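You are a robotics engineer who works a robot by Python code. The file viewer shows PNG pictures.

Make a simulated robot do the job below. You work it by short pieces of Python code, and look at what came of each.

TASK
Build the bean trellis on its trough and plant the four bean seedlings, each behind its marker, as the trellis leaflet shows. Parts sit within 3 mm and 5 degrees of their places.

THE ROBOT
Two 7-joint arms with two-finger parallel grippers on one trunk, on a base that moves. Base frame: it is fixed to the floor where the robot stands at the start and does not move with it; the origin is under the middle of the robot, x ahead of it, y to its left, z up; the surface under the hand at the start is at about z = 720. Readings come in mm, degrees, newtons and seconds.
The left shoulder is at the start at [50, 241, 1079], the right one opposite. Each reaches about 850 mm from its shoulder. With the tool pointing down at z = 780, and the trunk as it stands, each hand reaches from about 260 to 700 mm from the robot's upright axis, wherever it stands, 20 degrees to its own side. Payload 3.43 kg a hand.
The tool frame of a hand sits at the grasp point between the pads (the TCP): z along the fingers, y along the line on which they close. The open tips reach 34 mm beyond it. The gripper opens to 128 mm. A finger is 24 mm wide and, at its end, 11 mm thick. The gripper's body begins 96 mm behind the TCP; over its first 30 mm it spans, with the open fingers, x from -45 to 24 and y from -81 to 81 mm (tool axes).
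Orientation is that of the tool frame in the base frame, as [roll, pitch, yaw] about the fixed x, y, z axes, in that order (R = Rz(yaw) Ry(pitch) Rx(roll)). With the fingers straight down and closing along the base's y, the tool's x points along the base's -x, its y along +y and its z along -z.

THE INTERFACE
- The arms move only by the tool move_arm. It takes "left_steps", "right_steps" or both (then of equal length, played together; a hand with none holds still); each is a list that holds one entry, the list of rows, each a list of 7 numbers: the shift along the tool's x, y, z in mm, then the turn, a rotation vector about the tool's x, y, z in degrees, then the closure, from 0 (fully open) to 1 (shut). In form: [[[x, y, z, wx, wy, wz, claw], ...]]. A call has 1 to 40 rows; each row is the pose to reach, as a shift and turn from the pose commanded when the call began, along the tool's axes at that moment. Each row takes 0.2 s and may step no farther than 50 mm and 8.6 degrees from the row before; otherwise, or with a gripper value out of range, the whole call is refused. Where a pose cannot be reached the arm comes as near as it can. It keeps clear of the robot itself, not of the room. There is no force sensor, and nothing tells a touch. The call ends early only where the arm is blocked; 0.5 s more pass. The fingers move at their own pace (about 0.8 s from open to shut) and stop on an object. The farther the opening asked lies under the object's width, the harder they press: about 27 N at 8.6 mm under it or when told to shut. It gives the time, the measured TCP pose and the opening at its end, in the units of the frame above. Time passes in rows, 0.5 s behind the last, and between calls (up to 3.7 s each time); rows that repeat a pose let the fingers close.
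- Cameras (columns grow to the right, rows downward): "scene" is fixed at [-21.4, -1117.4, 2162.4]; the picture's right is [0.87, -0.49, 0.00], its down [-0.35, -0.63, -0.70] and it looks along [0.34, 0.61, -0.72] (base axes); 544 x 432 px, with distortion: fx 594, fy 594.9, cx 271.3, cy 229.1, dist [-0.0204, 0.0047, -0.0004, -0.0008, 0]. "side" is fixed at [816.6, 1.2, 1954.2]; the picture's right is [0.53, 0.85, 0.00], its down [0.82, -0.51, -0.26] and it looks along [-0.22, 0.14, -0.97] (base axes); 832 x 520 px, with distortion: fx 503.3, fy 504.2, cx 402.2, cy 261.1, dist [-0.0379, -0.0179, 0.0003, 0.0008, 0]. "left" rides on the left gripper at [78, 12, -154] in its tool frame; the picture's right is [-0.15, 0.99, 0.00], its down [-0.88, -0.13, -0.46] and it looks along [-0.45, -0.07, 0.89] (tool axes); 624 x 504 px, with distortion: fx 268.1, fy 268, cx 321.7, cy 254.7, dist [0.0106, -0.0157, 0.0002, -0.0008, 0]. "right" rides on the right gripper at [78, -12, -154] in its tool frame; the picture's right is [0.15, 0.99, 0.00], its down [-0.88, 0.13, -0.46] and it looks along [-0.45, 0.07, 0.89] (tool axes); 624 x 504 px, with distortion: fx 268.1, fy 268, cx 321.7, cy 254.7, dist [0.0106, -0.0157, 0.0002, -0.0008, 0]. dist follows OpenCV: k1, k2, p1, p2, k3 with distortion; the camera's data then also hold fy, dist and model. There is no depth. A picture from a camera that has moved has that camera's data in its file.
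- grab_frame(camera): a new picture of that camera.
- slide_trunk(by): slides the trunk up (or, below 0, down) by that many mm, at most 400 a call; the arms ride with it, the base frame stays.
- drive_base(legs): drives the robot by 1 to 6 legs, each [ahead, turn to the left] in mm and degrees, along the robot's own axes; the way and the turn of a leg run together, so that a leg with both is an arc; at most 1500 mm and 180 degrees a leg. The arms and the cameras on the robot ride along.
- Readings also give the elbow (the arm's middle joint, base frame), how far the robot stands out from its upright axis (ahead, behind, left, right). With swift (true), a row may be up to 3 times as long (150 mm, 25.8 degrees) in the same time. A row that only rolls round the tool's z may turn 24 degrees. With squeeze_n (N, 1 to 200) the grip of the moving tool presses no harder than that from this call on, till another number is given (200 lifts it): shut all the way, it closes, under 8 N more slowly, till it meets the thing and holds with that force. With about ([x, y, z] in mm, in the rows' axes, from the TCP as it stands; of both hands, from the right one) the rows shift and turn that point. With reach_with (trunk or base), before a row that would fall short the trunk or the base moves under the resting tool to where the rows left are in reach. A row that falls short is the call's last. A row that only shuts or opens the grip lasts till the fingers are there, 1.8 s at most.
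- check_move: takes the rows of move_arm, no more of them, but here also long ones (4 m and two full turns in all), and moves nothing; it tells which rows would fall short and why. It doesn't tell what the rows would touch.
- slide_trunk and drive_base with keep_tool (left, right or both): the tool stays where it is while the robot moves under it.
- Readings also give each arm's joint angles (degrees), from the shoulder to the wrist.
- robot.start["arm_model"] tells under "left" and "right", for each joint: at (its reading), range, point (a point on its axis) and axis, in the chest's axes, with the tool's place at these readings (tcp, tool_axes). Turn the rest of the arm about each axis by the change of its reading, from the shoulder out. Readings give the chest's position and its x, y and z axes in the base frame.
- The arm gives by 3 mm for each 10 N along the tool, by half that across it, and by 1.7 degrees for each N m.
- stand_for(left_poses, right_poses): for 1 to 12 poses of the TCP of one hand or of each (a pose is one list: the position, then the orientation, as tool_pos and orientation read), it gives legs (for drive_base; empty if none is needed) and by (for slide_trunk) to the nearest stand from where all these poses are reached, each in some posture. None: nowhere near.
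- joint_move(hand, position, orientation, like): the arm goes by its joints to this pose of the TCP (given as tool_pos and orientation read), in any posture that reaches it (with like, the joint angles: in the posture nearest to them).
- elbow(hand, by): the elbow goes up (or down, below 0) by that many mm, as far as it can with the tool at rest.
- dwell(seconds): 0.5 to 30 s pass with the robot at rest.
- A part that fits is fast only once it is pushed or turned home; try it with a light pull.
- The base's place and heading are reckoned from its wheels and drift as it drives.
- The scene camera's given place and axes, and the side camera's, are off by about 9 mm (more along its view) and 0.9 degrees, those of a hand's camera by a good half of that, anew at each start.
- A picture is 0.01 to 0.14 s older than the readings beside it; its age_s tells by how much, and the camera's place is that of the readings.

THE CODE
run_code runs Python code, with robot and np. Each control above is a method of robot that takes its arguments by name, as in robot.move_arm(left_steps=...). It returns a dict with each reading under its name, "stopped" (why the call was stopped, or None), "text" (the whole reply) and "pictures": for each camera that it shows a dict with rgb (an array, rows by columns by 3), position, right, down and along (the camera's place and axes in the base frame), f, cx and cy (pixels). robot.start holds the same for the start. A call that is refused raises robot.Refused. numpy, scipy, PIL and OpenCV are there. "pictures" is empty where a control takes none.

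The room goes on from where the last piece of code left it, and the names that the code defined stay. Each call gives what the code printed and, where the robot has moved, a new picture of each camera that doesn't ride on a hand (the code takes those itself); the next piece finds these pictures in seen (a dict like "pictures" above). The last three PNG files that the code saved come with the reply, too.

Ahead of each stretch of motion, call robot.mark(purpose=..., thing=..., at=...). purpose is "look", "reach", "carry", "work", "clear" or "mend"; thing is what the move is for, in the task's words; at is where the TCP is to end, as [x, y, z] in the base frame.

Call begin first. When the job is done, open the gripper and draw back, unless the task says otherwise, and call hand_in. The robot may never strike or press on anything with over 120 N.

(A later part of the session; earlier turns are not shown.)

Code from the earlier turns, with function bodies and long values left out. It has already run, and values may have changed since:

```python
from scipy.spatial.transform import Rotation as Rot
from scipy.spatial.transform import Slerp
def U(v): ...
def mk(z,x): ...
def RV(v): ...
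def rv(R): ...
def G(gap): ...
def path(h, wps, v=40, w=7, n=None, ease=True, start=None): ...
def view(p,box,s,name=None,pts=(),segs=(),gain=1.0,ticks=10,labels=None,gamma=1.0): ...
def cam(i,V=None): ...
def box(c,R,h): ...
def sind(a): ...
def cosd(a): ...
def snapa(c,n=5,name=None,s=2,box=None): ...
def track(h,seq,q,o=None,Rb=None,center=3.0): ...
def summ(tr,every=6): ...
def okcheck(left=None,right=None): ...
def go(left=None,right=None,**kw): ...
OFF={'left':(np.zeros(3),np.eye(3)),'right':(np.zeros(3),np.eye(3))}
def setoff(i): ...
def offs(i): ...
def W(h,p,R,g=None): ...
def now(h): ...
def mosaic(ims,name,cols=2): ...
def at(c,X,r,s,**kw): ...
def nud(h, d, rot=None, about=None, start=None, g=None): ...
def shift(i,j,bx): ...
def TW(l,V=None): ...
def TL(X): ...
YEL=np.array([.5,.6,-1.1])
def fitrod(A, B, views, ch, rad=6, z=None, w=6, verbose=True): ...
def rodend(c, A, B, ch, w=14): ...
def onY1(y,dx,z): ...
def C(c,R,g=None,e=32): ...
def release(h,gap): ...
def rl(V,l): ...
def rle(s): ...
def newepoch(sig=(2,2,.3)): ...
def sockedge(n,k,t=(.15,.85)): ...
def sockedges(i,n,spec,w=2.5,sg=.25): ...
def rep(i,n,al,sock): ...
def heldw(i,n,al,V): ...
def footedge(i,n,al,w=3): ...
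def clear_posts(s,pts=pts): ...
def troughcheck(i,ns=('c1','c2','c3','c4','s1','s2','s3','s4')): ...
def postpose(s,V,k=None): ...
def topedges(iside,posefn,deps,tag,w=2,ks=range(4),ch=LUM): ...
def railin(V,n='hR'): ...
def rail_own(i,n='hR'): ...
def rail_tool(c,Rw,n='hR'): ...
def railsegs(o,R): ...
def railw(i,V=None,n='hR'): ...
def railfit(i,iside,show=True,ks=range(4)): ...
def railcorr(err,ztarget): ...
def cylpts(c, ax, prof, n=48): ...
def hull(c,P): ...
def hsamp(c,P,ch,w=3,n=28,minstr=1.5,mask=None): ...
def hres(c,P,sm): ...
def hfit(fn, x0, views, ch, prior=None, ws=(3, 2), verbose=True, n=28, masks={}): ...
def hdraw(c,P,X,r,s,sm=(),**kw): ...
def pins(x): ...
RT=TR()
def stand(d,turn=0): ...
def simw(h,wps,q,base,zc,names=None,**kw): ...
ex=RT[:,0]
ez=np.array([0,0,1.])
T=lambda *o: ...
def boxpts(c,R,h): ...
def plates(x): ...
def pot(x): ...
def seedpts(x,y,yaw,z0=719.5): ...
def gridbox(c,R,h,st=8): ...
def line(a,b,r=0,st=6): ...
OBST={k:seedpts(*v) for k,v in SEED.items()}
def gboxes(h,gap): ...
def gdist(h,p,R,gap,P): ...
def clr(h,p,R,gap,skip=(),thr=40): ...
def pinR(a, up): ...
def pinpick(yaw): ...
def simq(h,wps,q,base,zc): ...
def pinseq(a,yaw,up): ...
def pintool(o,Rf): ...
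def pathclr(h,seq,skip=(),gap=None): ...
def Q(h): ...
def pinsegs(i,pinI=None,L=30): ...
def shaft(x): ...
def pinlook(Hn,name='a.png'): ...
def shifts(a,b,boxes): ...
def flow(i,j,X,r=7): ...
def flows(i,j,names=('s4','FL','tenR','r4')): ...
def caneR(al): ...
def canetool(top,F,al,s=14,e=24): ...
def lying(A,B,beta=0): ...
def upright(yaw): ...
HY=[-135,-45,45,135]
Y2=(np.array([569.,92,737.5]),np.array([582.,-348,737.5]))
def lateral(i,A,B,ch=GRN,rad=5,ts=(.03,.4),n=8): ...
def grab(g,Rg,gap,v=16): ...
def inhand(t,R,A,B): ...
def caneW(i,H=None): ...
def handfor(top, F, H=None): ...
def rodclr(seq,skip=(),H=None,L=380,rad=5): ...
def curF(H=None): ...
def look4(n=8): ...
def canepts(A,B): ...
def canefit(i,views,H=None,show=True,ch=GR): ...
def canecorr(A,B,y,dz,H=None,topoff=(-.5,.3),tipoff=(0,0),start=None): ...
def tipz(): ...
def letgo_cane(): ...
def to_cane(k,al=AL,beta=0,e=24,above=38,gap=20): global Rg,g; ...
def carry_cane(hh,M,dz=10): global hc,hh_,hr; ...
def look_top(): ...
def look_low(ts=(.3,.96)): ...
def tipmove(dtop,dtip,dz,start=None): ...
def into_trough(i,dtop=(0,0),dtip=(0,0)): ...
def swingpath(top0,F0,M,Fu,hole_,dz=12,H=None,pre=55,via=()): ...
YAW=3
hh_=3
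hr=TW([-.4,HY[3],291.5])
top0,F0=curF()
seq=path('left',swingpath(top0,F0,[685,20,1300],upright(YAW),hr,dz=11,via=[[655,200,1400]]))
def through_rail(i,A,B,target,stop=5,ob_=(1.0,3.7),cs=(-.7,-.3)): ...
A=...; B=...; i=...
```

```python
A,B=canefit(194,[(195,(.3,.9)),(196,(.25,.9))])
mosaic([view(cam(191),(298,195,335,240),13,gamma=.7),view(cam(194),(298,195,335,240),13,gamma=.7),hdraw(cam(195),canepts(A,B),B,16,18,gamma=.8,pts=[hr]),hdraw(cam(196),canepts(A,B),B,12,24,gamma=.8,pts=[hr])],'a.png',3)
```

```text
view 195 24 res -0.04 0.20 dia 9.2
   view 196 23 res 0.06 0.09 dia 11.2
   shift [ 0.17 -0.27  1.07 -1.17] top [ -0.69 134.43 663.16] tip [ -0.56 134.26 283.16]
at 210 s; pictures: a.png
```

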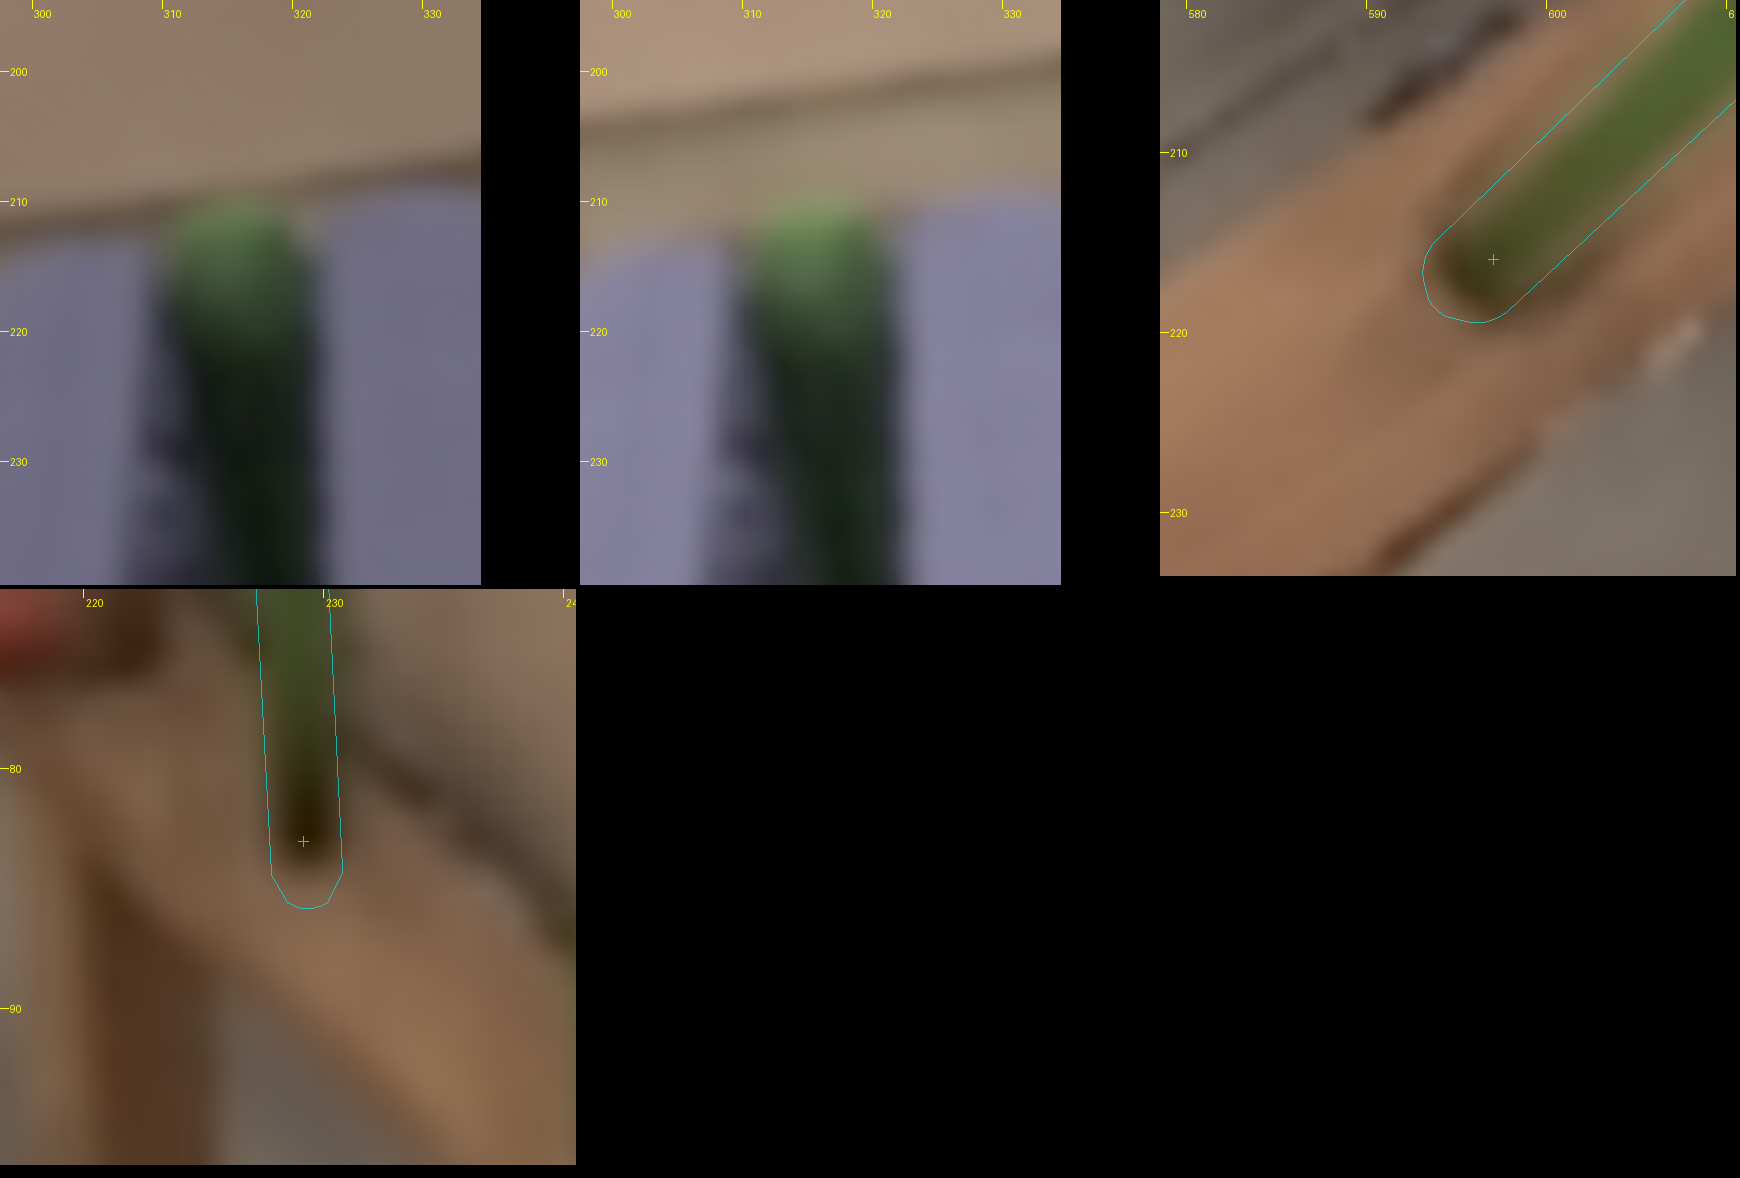

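```python
i2=194; la=TL(A); lb=TL(B); do=np.array([1.7,4.6,0])-offs(i2)[0]; dr=np.radians(np.array([.05,.2,0])-rv(offs(i2)[1]))
ka,kb=[TL(x) for x in caneW(i2)]; ptop=ka[:2]+do[:2]+[-.2,-.2]; tilt=(lb-la)[:2]*.5+(kb-ka)[:2]*.5+[-380*dr[1],380*dr[0]]
dtop=np.array([-.4,HY[hh_]+.1])-ptop; dtip=dtop-tilt+[.2,-.1]; print('descent',dtop,dtip); dz=5.5-lb[2]
s=path('left',[tipmove(dtop,dtip,dz+20)],v=30,ease=False)+[tipmove(dtop,dtip,dz+x) for x in(8,2.5,0)]
summ(track('left',s,Q('left')),4); go(left=s)
i,j,k,A,B=look_low(); print(offs(i)[0],rv(offs(i)[1]))
```

```text
descent [2.14 0.84] [3.19 0.83]
  max err 0.2 min margin 22 min elbow z 1085
      [ 142.   72.  -87.   90.   61.  -64. -150.] [ 313.  539. 1184.] 0.1
      [ 126.   87.  -84.  109.   51.  -56. -139.] [ 275.  566. 1115.] 0.0
      [ 108.   98.  -86.  121.   32.  -44. -120.] [ 224.  576. 1085.] 0.1
      [ 101.  100.  -83.  122.   27.  -41. -114.] [ 215.  577. 1088.] 0.1
left tcp [ 704.9  463.5 1171.1] err [ 2.8   4.13 -1.45] rot err [-0.02, 0.17, 0.1] gap 8.6 q [129.2, 100.2, -108.0, 121.1, 29.9, -43.3, -121.9] elb [222.3, 576.8, 1059.9]
t 212.7 chest [104.1, 37.8, 1091.4] base [104.8, 37.3, -9.7]
197 198 199
   view 199 23 res -0.09 0.33 dia 12.2
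   shift [-0.21  0.1  -0.56  0.27] top [  0.49 135.69 385.36] tip [ -0.26 135.77   5.36]
   kinematic [array([  0.7 , 135.59, 385.36]), array([  0.3 , 135.5 ,   5.36])] trough hole in scene [  5.29 142.51  -0.  ] True
[ 2.58  4.86 -1.25] [-0.02  0.22  0.13]
at 213 s; pictures: scene, side, a.png
```

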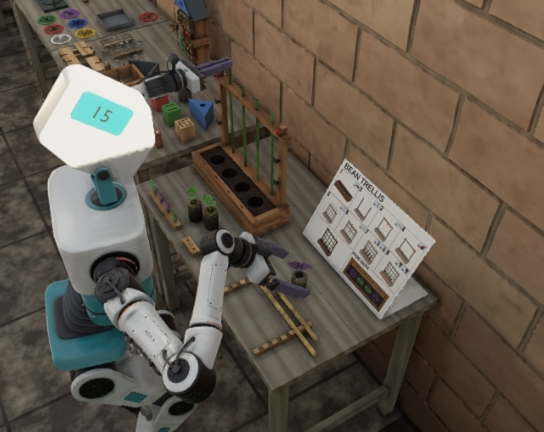

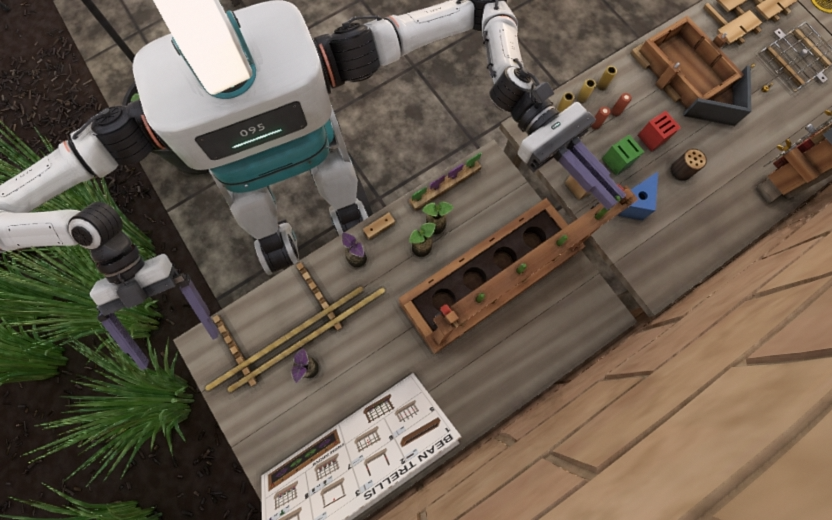

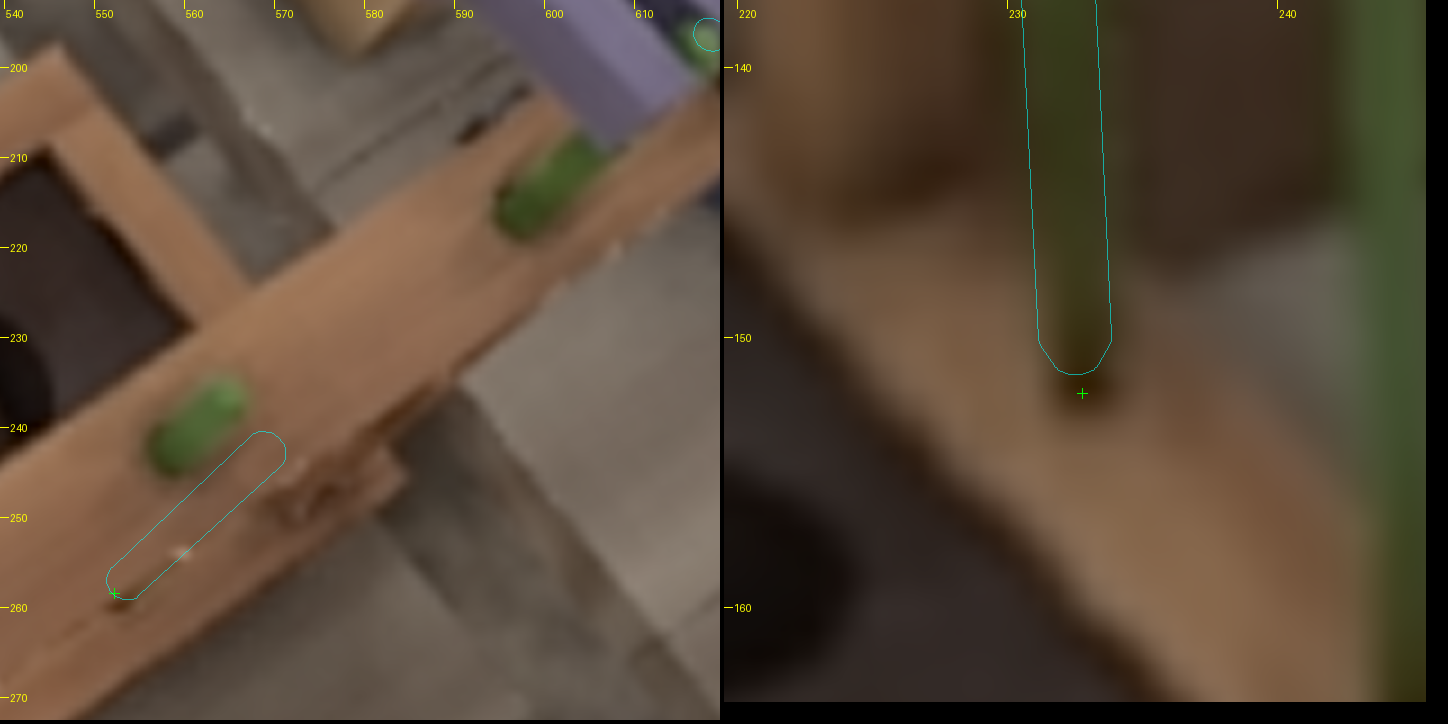

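```python
into_trough(i,(-0.2,-.3),(-0.2,-.3))
```

```text
200 top [  0.26 134.66 373.92] tip [ -0.35 135.01  -6.08] offset [ 2.35  4.24 -0.32]
lag 0.9302812009079844 slip (np.float64(0.0), np.float64(0.0), 1.0)
201 top [ -1.21 133.88 329.81] tip [ -0.14 134.83 -50.19] offset [0.98 3.43 1.16]
at 215 s; pictures: scene, side
```

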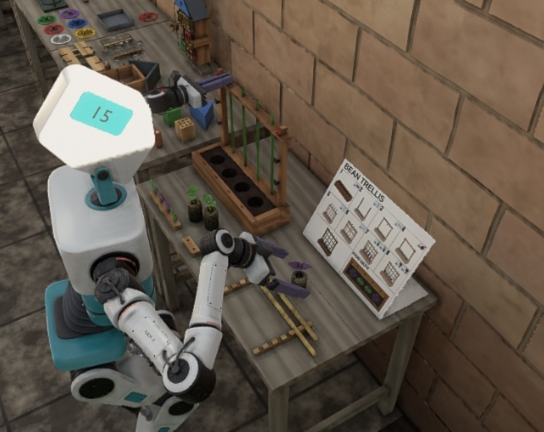

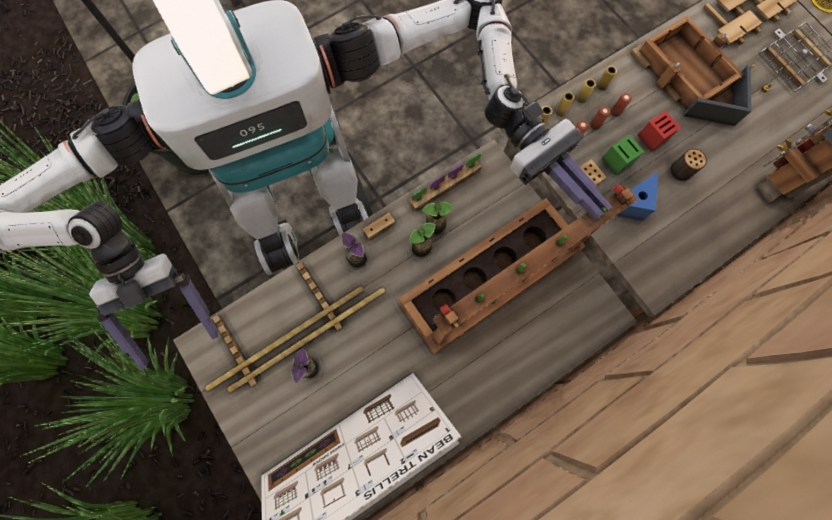

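```python
letgo_cane(); OBST['c4']=line(TW([0,HY[3],0]),TW([0,HY[3],330]),5)
ims=[]
for pid,s,h,r in [(115,-1,105,22),(115,-1,195,22),(77,1,105,30),(199,-1,105,12),(199,-1,195,12),(199,1,195,12)]:
    X=TW([-20,195*s,h]); ims.append(at(cam(pid),X,r,300/r,gamma=.7,pts=[TW([-11,195*s,h])],ticks=5))
mosaic(ims,'a.png',3)
mosaic([view(cam(i),(0,0,624,330),1.5,gamma=.8) for i in(11,12,15,17,40,41)],'b.png',2)
```

```text
gap 25.8
at 216 s; pictures: scene, side, a.png, b.png
```

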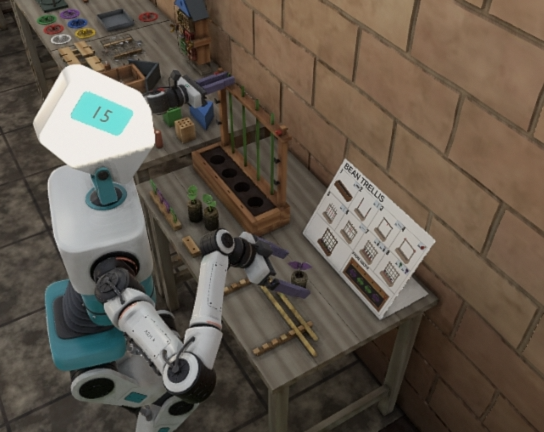

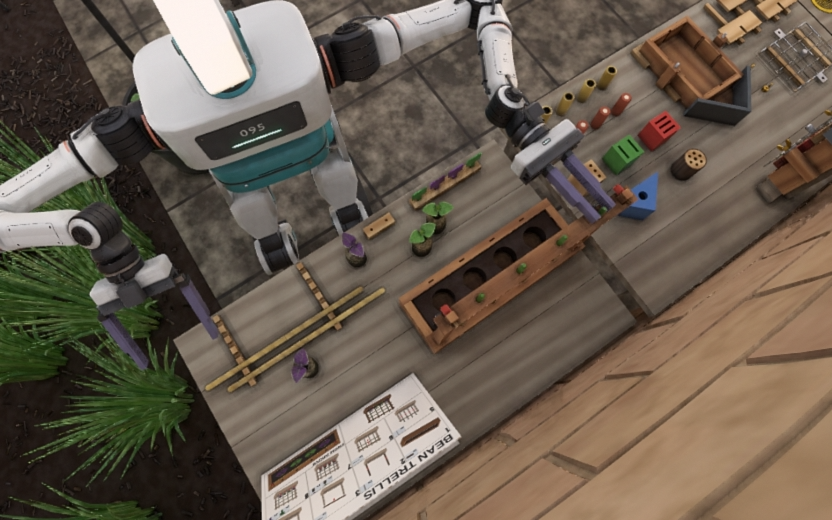

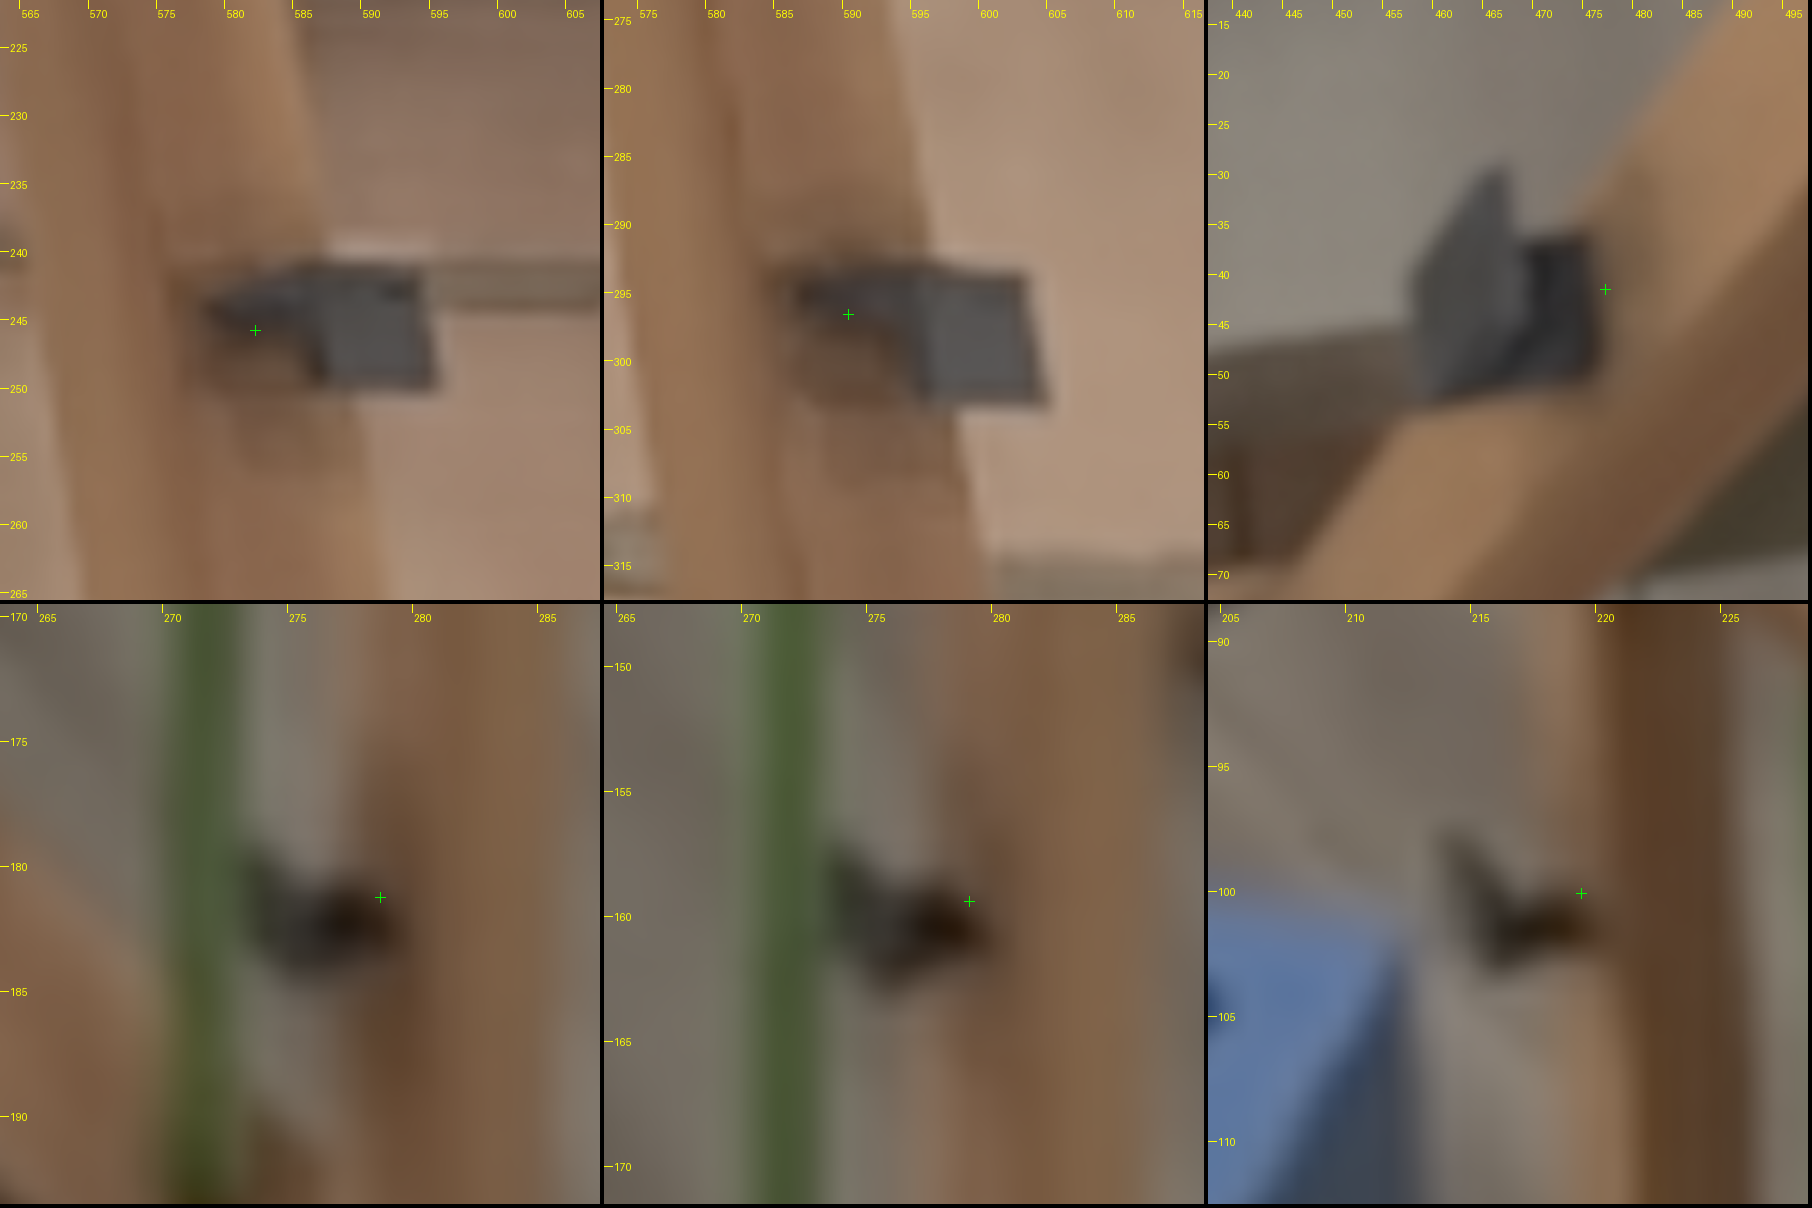

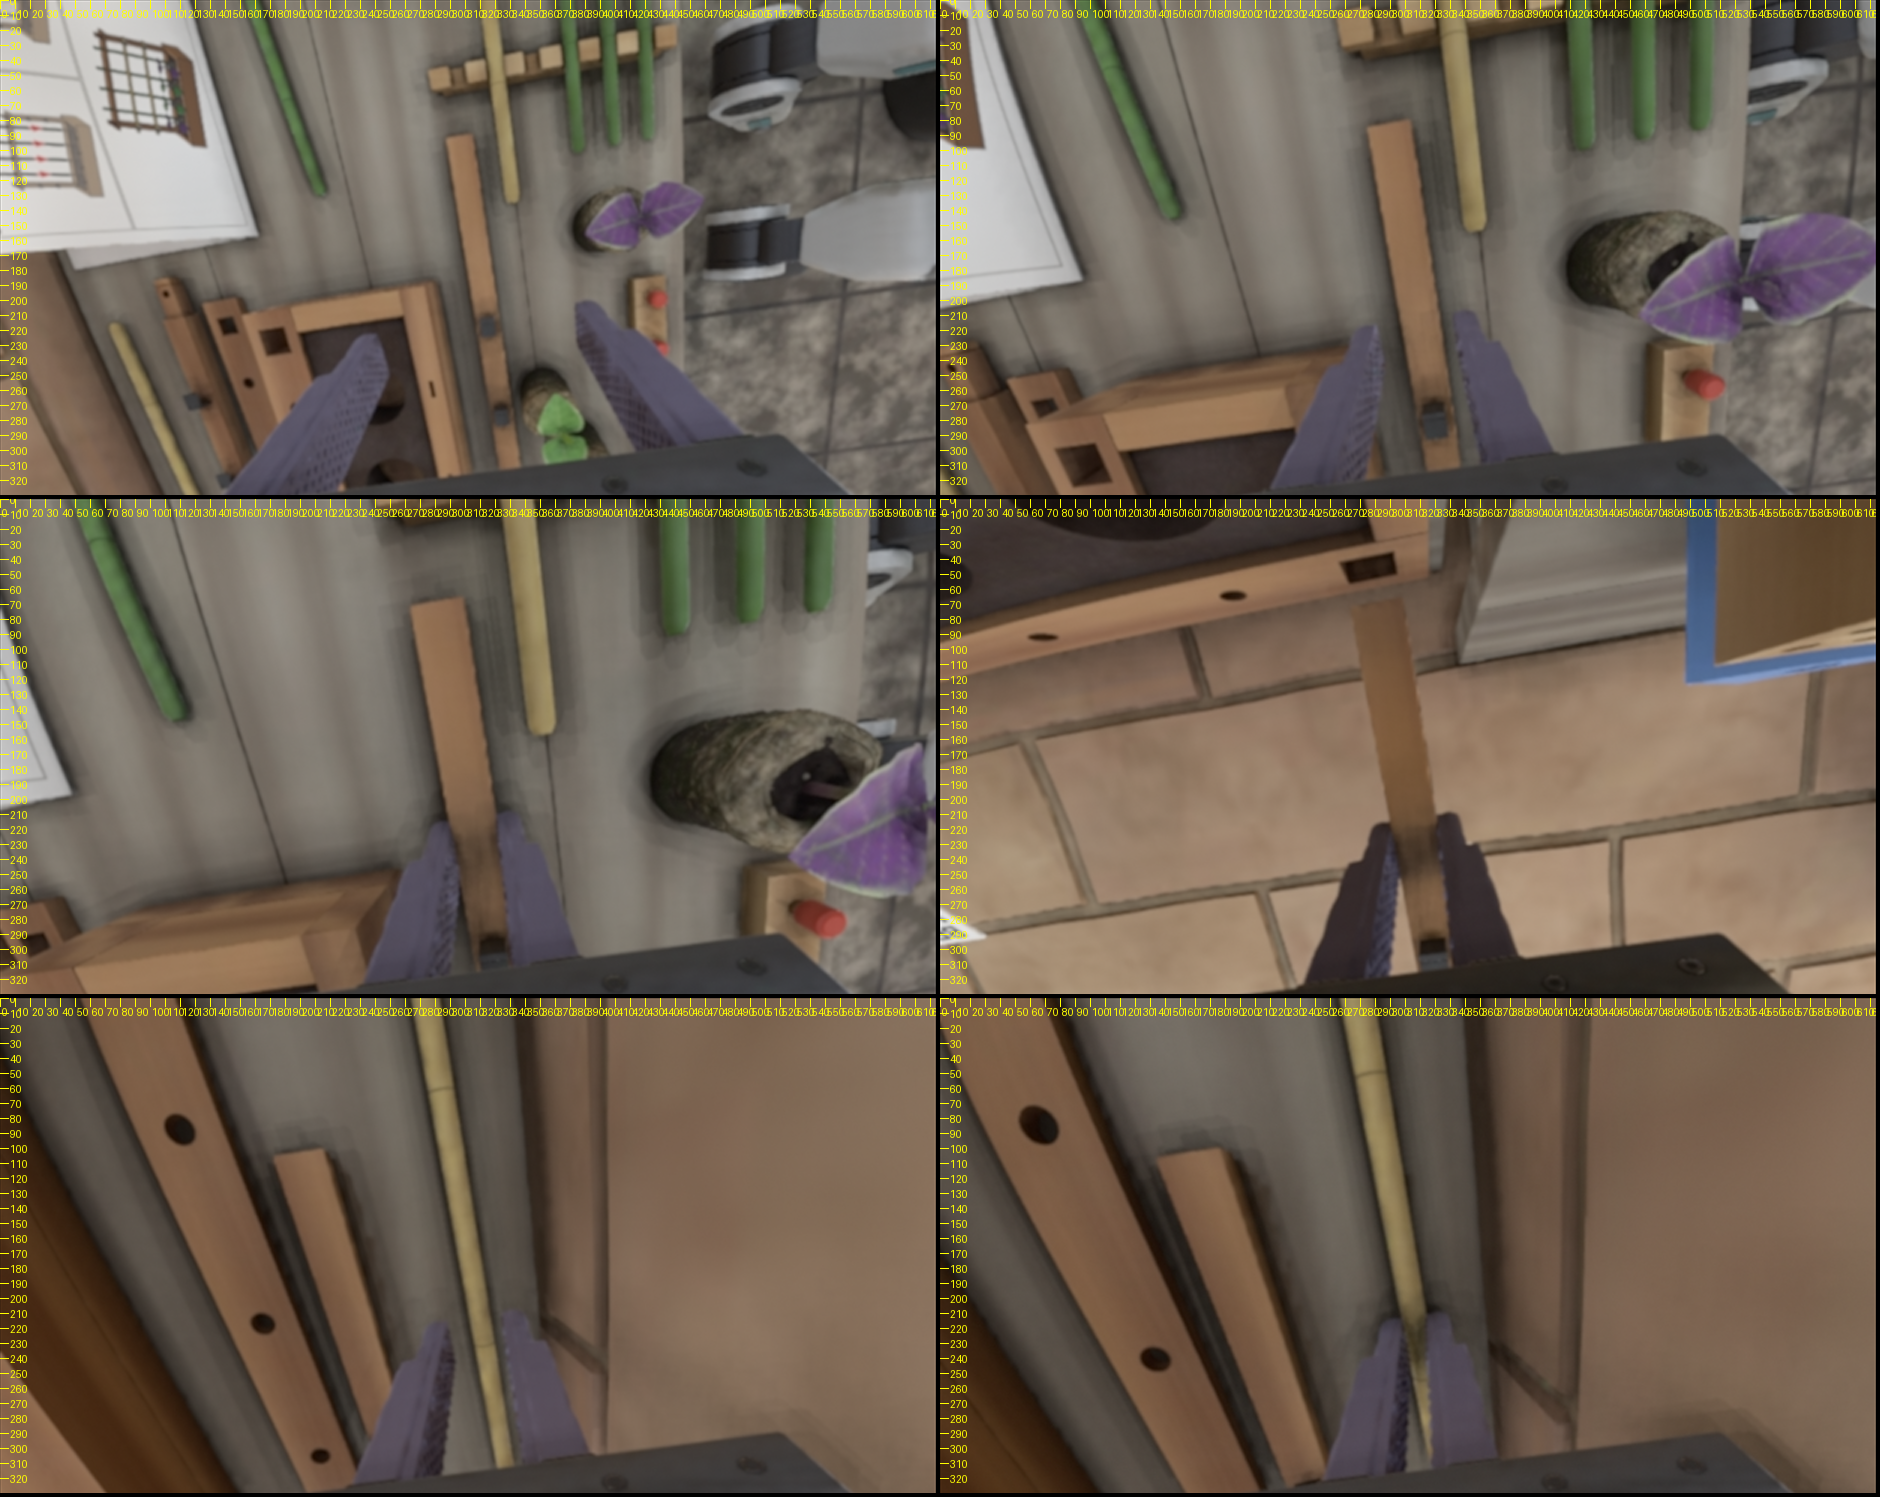

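```python
def hooksegs(s,h,w=7,t=3,L=16.5,H=12):
    return box(TW([-11-L/2,195*s,h-t/2]),RT,[L/2,w,t/2])+box(TW([-11-L+t/2,195*s,h+(H-t)/2]),RT,[t/2,w,(H+t)/2])
ims=[]
for pid,s,h,r in [(115,-1,102.5,16),(115,-1,192.5,16),(77,1,102.5,22),(199,-1,102.5,9),(199,-1,192.5,9),(199,1,192.5,9)]:
    X=TW([-20,195*s,h]); ims.append(at(cam(pid),X,r,300/r,gamma=.7,segs=hooksegs(s,h),ticks=5))
mosaic(ims,'a.png',3)
j=snapa('side',8)['id']; print(j)
YC={}
for k,(A,B) in dict(y1=([539.8,48,737.5],[552.2,-391,737.5]),y2=Y2).items():
    A,B=fitrod(A,B,[(j,(.03,.97)),(179,(.03,.45)),(118,(.03,.35)),(180,(.4,.97)),(165,(.03,.97))],YEL,rad=6,w=4)
    print([rodend(cam(i),A,B,YEL)[1].round(1) for i in(j,179,118,178,165)],[rodend(cam(i),B,A,YEL)[1].round(1) for i in(j,180,115,165)]); print(A,B); YC[k]=(A,B)
```

```text
202
   view 202 12 res 0.22 dia 12.0
   view 179 12 res 0.34 dia 11.9
   view 118 12 res 0.30 dia 11.9
   view 180 12 res 0.49 dia 11.9
   view 165 12 res 0.19 dia 12.0
[np.float64(49.0), np.float64(49.3), np.float64(48.5), np.float64(49.3), np.float64(49.0)] [np.float64(-391.0), np.float64(-392.2), np.float64(-391.5), np.float64(-391.0)]
[540.3   48.01 737.35] [ 552.3  -391.    738.92]
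   view 202 12 res 0.23 dia 12.3
   view 179 12 res 0.42 dia 12.2
   view 118 12 res 0.22 dia 11.9
   view 180 12 res 0.45 dia 11.6
   view 165 12 res 0.24 dia 12.2
[np.float64(93.3), np.float64(93.3), np.float64(92.6), np.float64(93.3), np.float64(93.3)] [np.float64(-347.2), np.float64(-348.0), np.float64(-347.5), np.float64(-347.2)]
[571.36  92.07 737.5 ] [ 582.72 -347.98  738.98]
at 216 s; pictures: a.png
```

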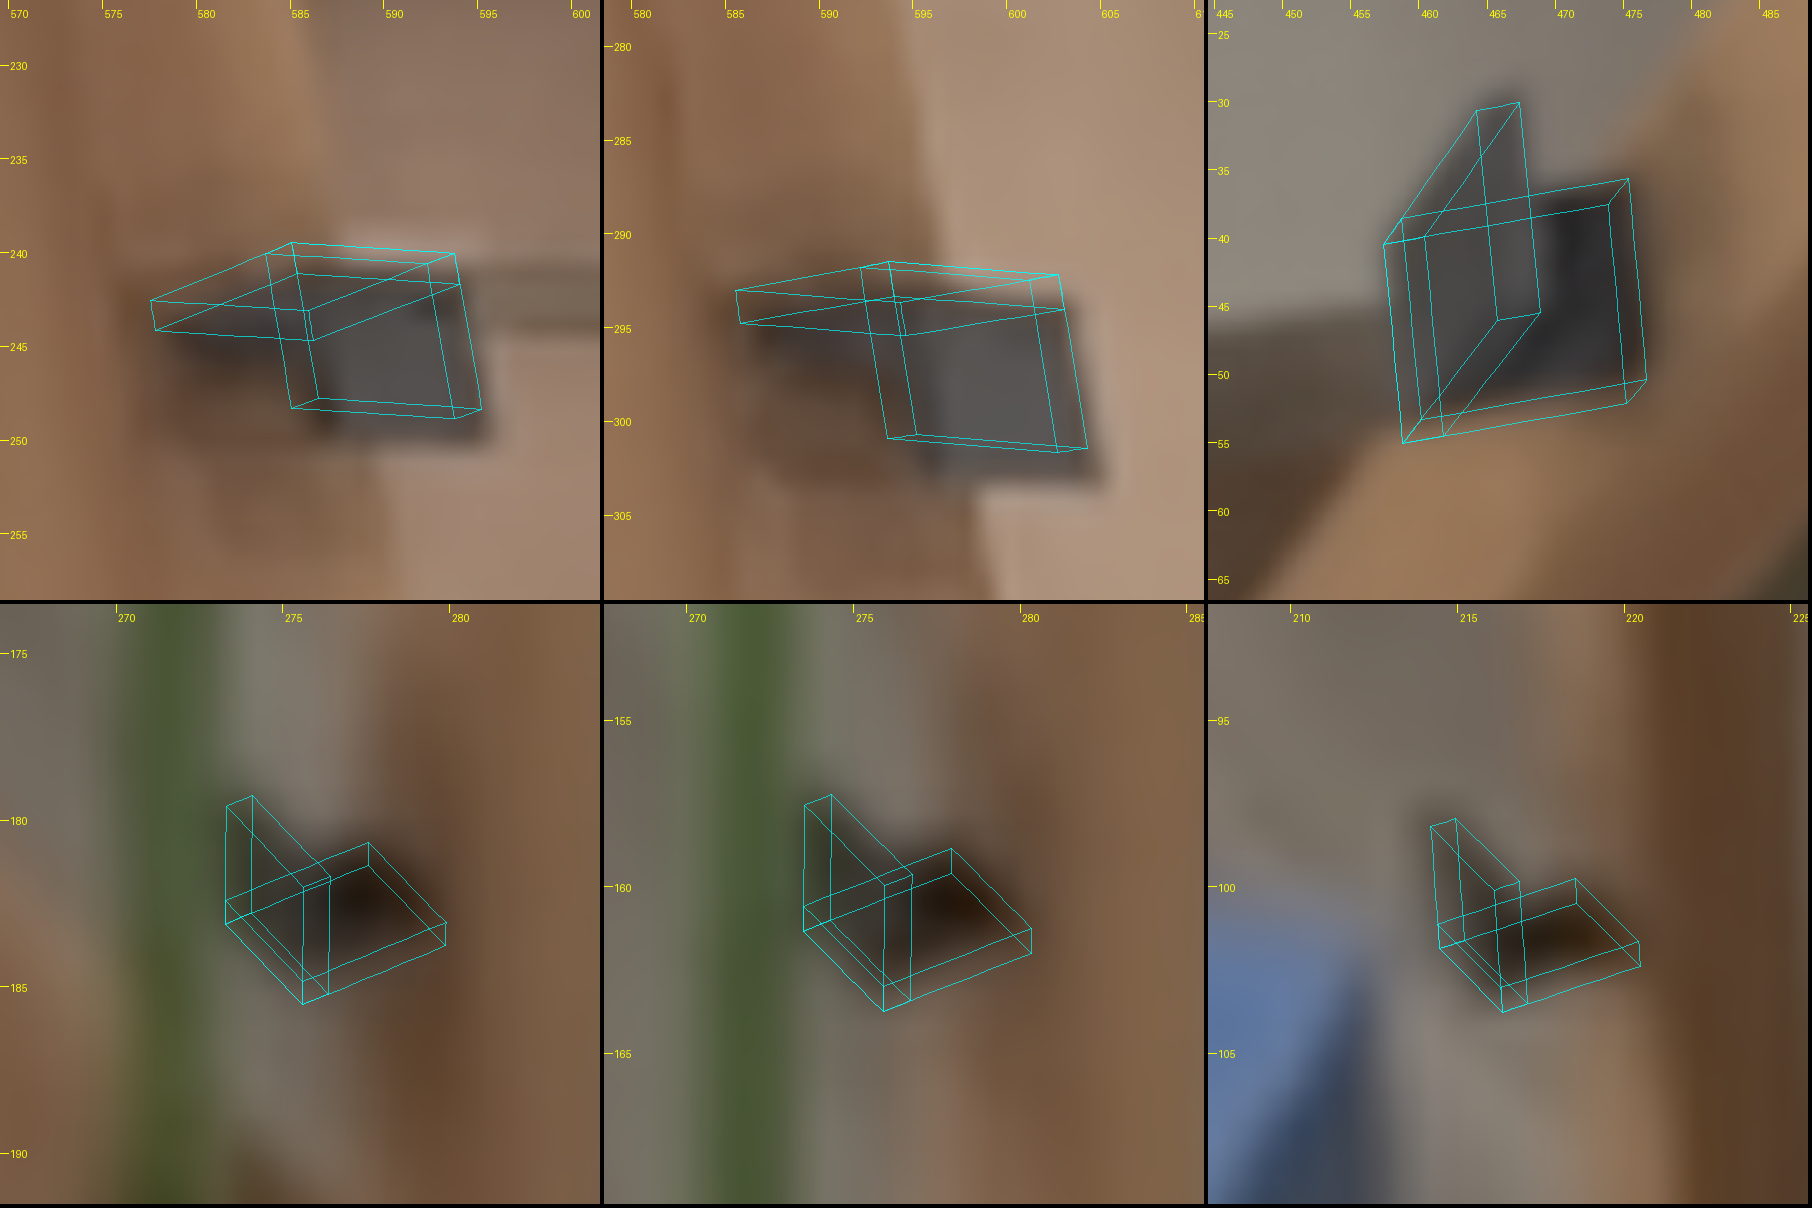

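```python
for k,yy in(('y1',49.0),('y2',93.2)):
    A,B=YC[k]; A=A.copy(); B=B.copy(); A[2]=B[2]=737.7; ax=U(A-B); A=A+ax*(yy-A[1]); YC[k]=(A,A-440.3*ax); OBST[k]=line(*YC[k],6)
for s,n in((1,'postL'),(-1,'postR')): OBST[n]=np.r_[gridbox(TW([0,195*s,140]),RT,[11,11,140]),gridbox(TW([0,195*s,304]),RT,[8,8,12],4)]; OBST['hk'+n[-1]]=np.concatenate([np.r_[gridbox(TW([-19,195*s,h-1.5]),RT,[8,7,1.5],3),gridbox(TW([-26.3,195*s,h+5]),RT,[1.5,7,8],3)] for h in(104,194)])
F=lying(*YC['y1']); g,Rg=canetool(YC['y1'][0],F,0,s=132,e=25); print(g,clr('left',g,Rg,18))
R0=now('left')[1]; back=-U(R0[:,2]*[1,1,0]); s1=[nud('left',back*14+ez*2),nud('left',back*40+ez*6)]
OFF['left']=(np.array([0.8,4.4,-1.3]),RV([0,.15,-.05]))
sl=Slerp([0,1],Rot.from_matrix([Rg,R0]))
s2=path('left',[W('left',[640,200,1020],sl(.5).as_matrix()),W('left',g+[15,25,130],sl(.08).as_matrix(),G(22)),W('left',g+[0,0,38],Rg,G(19))],start=s1[-1])
seq=s1+s2; print(len(seq),pathclr('left',seq)); summ(track('left',seq,Q('left')),6); print(okcheck(seq))
```

```text
[543.88 -82.95 762.7 ] {'P2': (29.5, 4), 'y1': (3.0, 2), 'y2': (6.0, 2), 'rack': (12.7, 0)}
22 {'postL': (28.8, 0), 'rail': (13.9, 0), 'pinL': (29.9, 0), 'c4': (11.4, 2), 'c3': (30.8, 2), 'rack': (23.4, 0), 'y1': (24.6, 0), 'y2': (25.3, 2)}
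  max err 0.2 min margin 5 min elbow z 1043
      [ 123.  106. -112.  127.   16.  -40. -111.] [ 196.  575. 1050.] 0.1
      [ 116.   70. -102.  136.   36.  -97.  -75.] [ 354.  528. 1141.] 0.1
      [ 113.   26. -100.  107.   78. -106.  -30.] [ 476.  340. 1200.] 0.0
      [ 103.    2. -102.   80.  100.  -86.   -7.] [ 492.  208. 1159.] 0.0
      [  90.    2. -100.   78.   92.  -80.   -3.] [ 499.  206. 1087.] 0.0
True
at 216 s; pictures: scene, side
```

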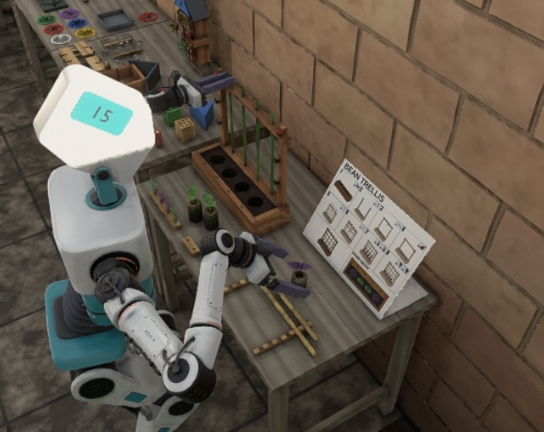

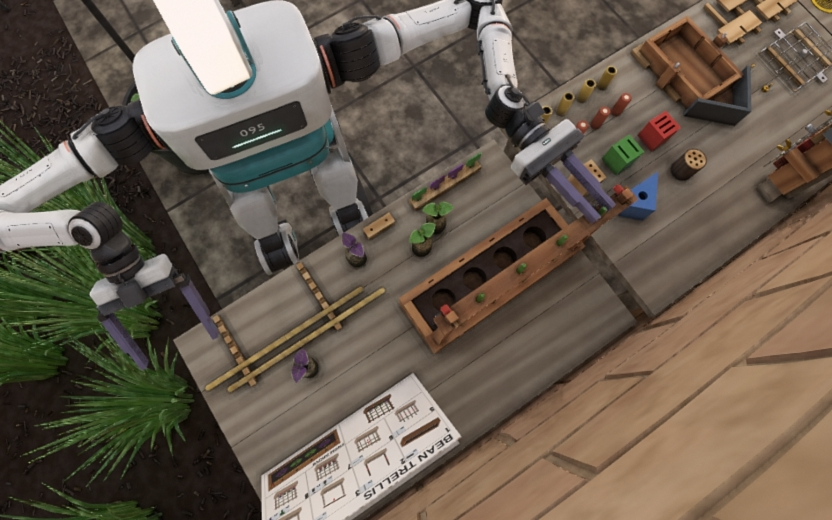

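```python
robot.mark(purpose='reach',thing='yellow cane',at=g.tolist())
go(left=seq)
i=snapa('left',6,'a.png',2)['id']; j=snapa('side',6)['id']; print(i,j); flows(165,j,('BR','tenR'))
print(lateral(i,*YC['y1'],ch=YEL,rad=6,ts=(.03,.5)),rodend(cam(i),*YC['y1'],YEL),offs(i)[0],rv(offs(i)[1]))
```

```text
left tcp [544.5 -81.4 802. ] err [0.8  5.81 0.  ] rot err [-0.01, 0.45, -0.06] gap 19.5 q [89.2, 3.3, -98.8, 78.6, 91.2, -81.1, -3.1] elb [501.0, 210.2, 1080.8]
t 221.1 chest [103.7, 37.0, 1091.5] base [104.8, 37.3, -9.7]
203 204
   BR [ 0.17 -0.11] 0.07 mm along x 0.0
   tenR [ 0.11 -0.1 ] 0.06 mm along x -0.0
[(13, -0.58), (43, -0.57), (72, -0.48), (102, -0.23), (131, -0.17), (161, 0.01), (191, 0.03), (220, -0.42)] [540.24  50.25 737.7 ] [1.11 4.96 0.04] [-0.01  0.33 -0.05]
at 221 s; pictures: scene, side, a.png
```

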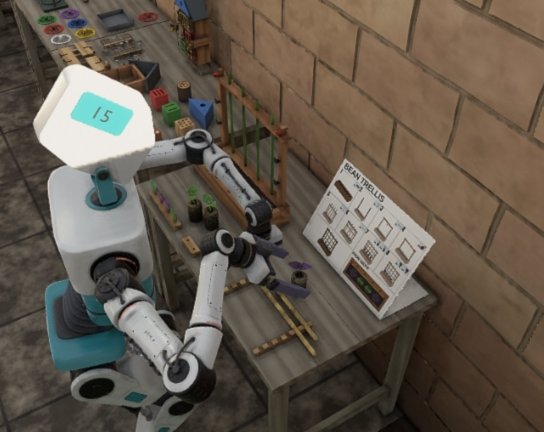

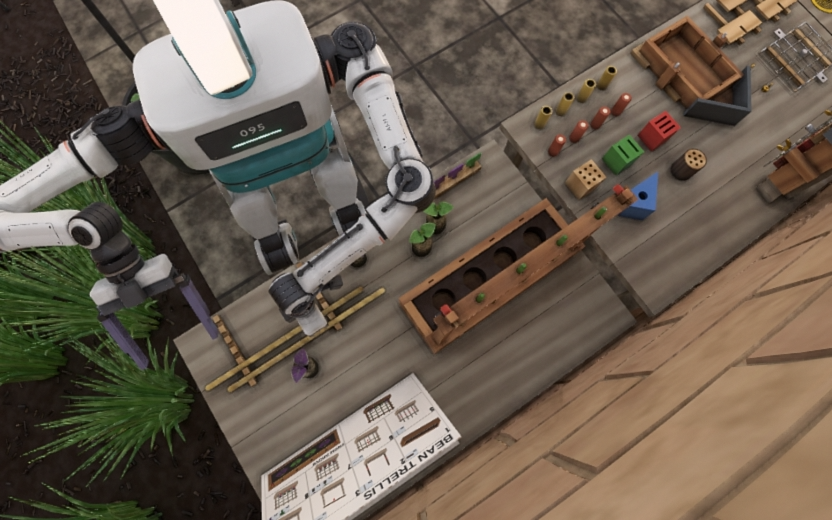

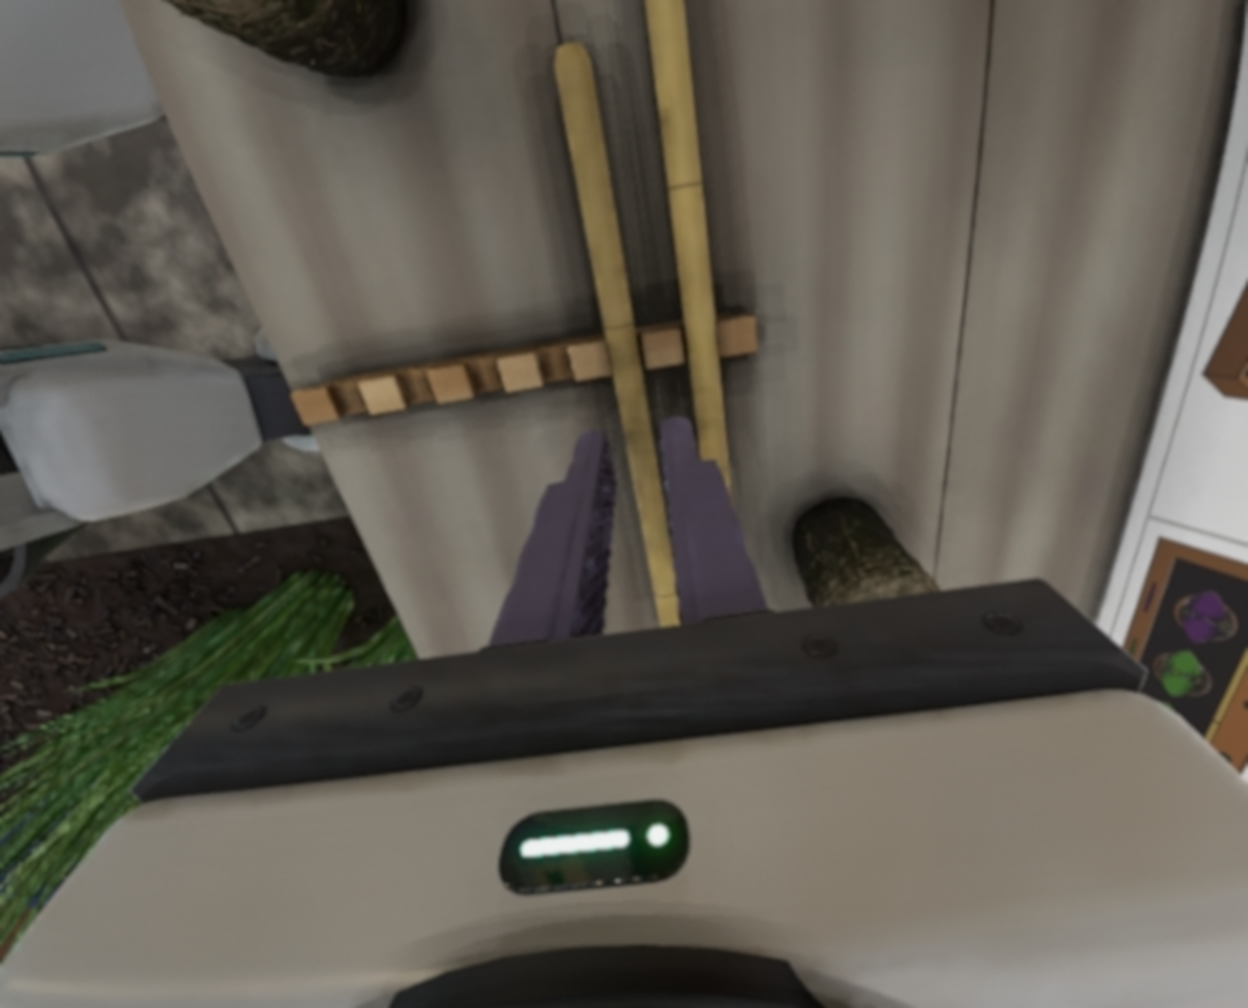

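```python
OFF['left']=(np.array([0.7,4.6,-0.9]),RV([0,.22,-.07]))
i,t,R=grab(g+[-.3,0,0],Rg,19); HC=inhand(t,R,*YC['y1']); OBST.pop('y1'); setoff(i)
def hookF(beta=45): return RT@mk([sind(beta),0,-cosd(beta)],[0,1,0])
def carry_yellow(zc,xin=-21.5,zlift=880):
    top0,F0=curF(); s1=path('left',[nud('left',[0,0,20]),nud('left',[-2,2,60])],v=25,ease=False)
    OFF['left']=(np.array([1.5,4.3,-1.0]),RV([0.05,.15,-.05])); Fh=hookF(); sl=Slerp([0,1],Rot.from_matrix([F0,Fh]))
    e=TW([xin,220,zc+22])
    w=[(top0+[0,15,zlift-738],F0),(np.array([585,250,zlift+25]),sl(.35).as_matrix()),(TW([-85,215,zc+22]),sl(.95).as_matrix()),(e-ex*25,Fh),(e,Fh)]
    s2=path('left',[W('left',*handfor(a,b)) for a,b in w],start=s1[-1]); seq=s1+s2
    print(len(seq),pathclr('left',seq,gap=12),rodclr(s2,L=440,rad=6)); summ(track('left',seq,Q('left')),8); print(okcheck(seq)); return seq
seq=carry_yellow(110)
```

```text
left tcp [544.8 -82.9 762.8] err [ 1.3   4.51 -0.8 ] rot err [-0.01, 0.52, -0.18] gap 10.6 q [86.3, 2.3, -101.9, 76.8, 89.3, -77.5, -3.5] elb [499.9, 209.1, 1064.6]
t 222.9 chest [105.3, 36.9, 1087.6] base [104.8, 37.3, -9.7]
205 tool error [ 0.44 -0.95  0.08] [ 0.02  0.23 -0.1 ]
top in hand [132.94  -0.25  25.14] dir [-1.  0. -0.] tilt -0.03 skew 0.1
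21 {'y2': (12.7, 2), 'rack': (13.1, 2), 'c3': (25.7, 2), 'c4': (31.8, 2)} {'P1': 38.7, 'hkL': 9.3, 'hkR': 9.7, 'postL': 5.3, 'postR': 4.8, 'c1': 10.5, 'c2': 10.5, 'c3': 10.6, 'c4': 10.7}
  max err 0.2 min margin 14 min elbow z 1069
      [ 87.   2. -99.  78.  89. -81.  -2.] [ 500.  206. 1069.] 0.0
      [ 113.   25. -104.  105.   99.  -81.   -1.] [ 479.  335. 1196.] 0.0
      [106.  93. -95. 129.  68. -74. -39.] [ 254.  571. 1087.] 0.0
      [ 96.  89. -90. 115.  62. -61. -44.] [ 275.  566. 1090.] 0.0
True
at 223 s; pictures: scene, side
```

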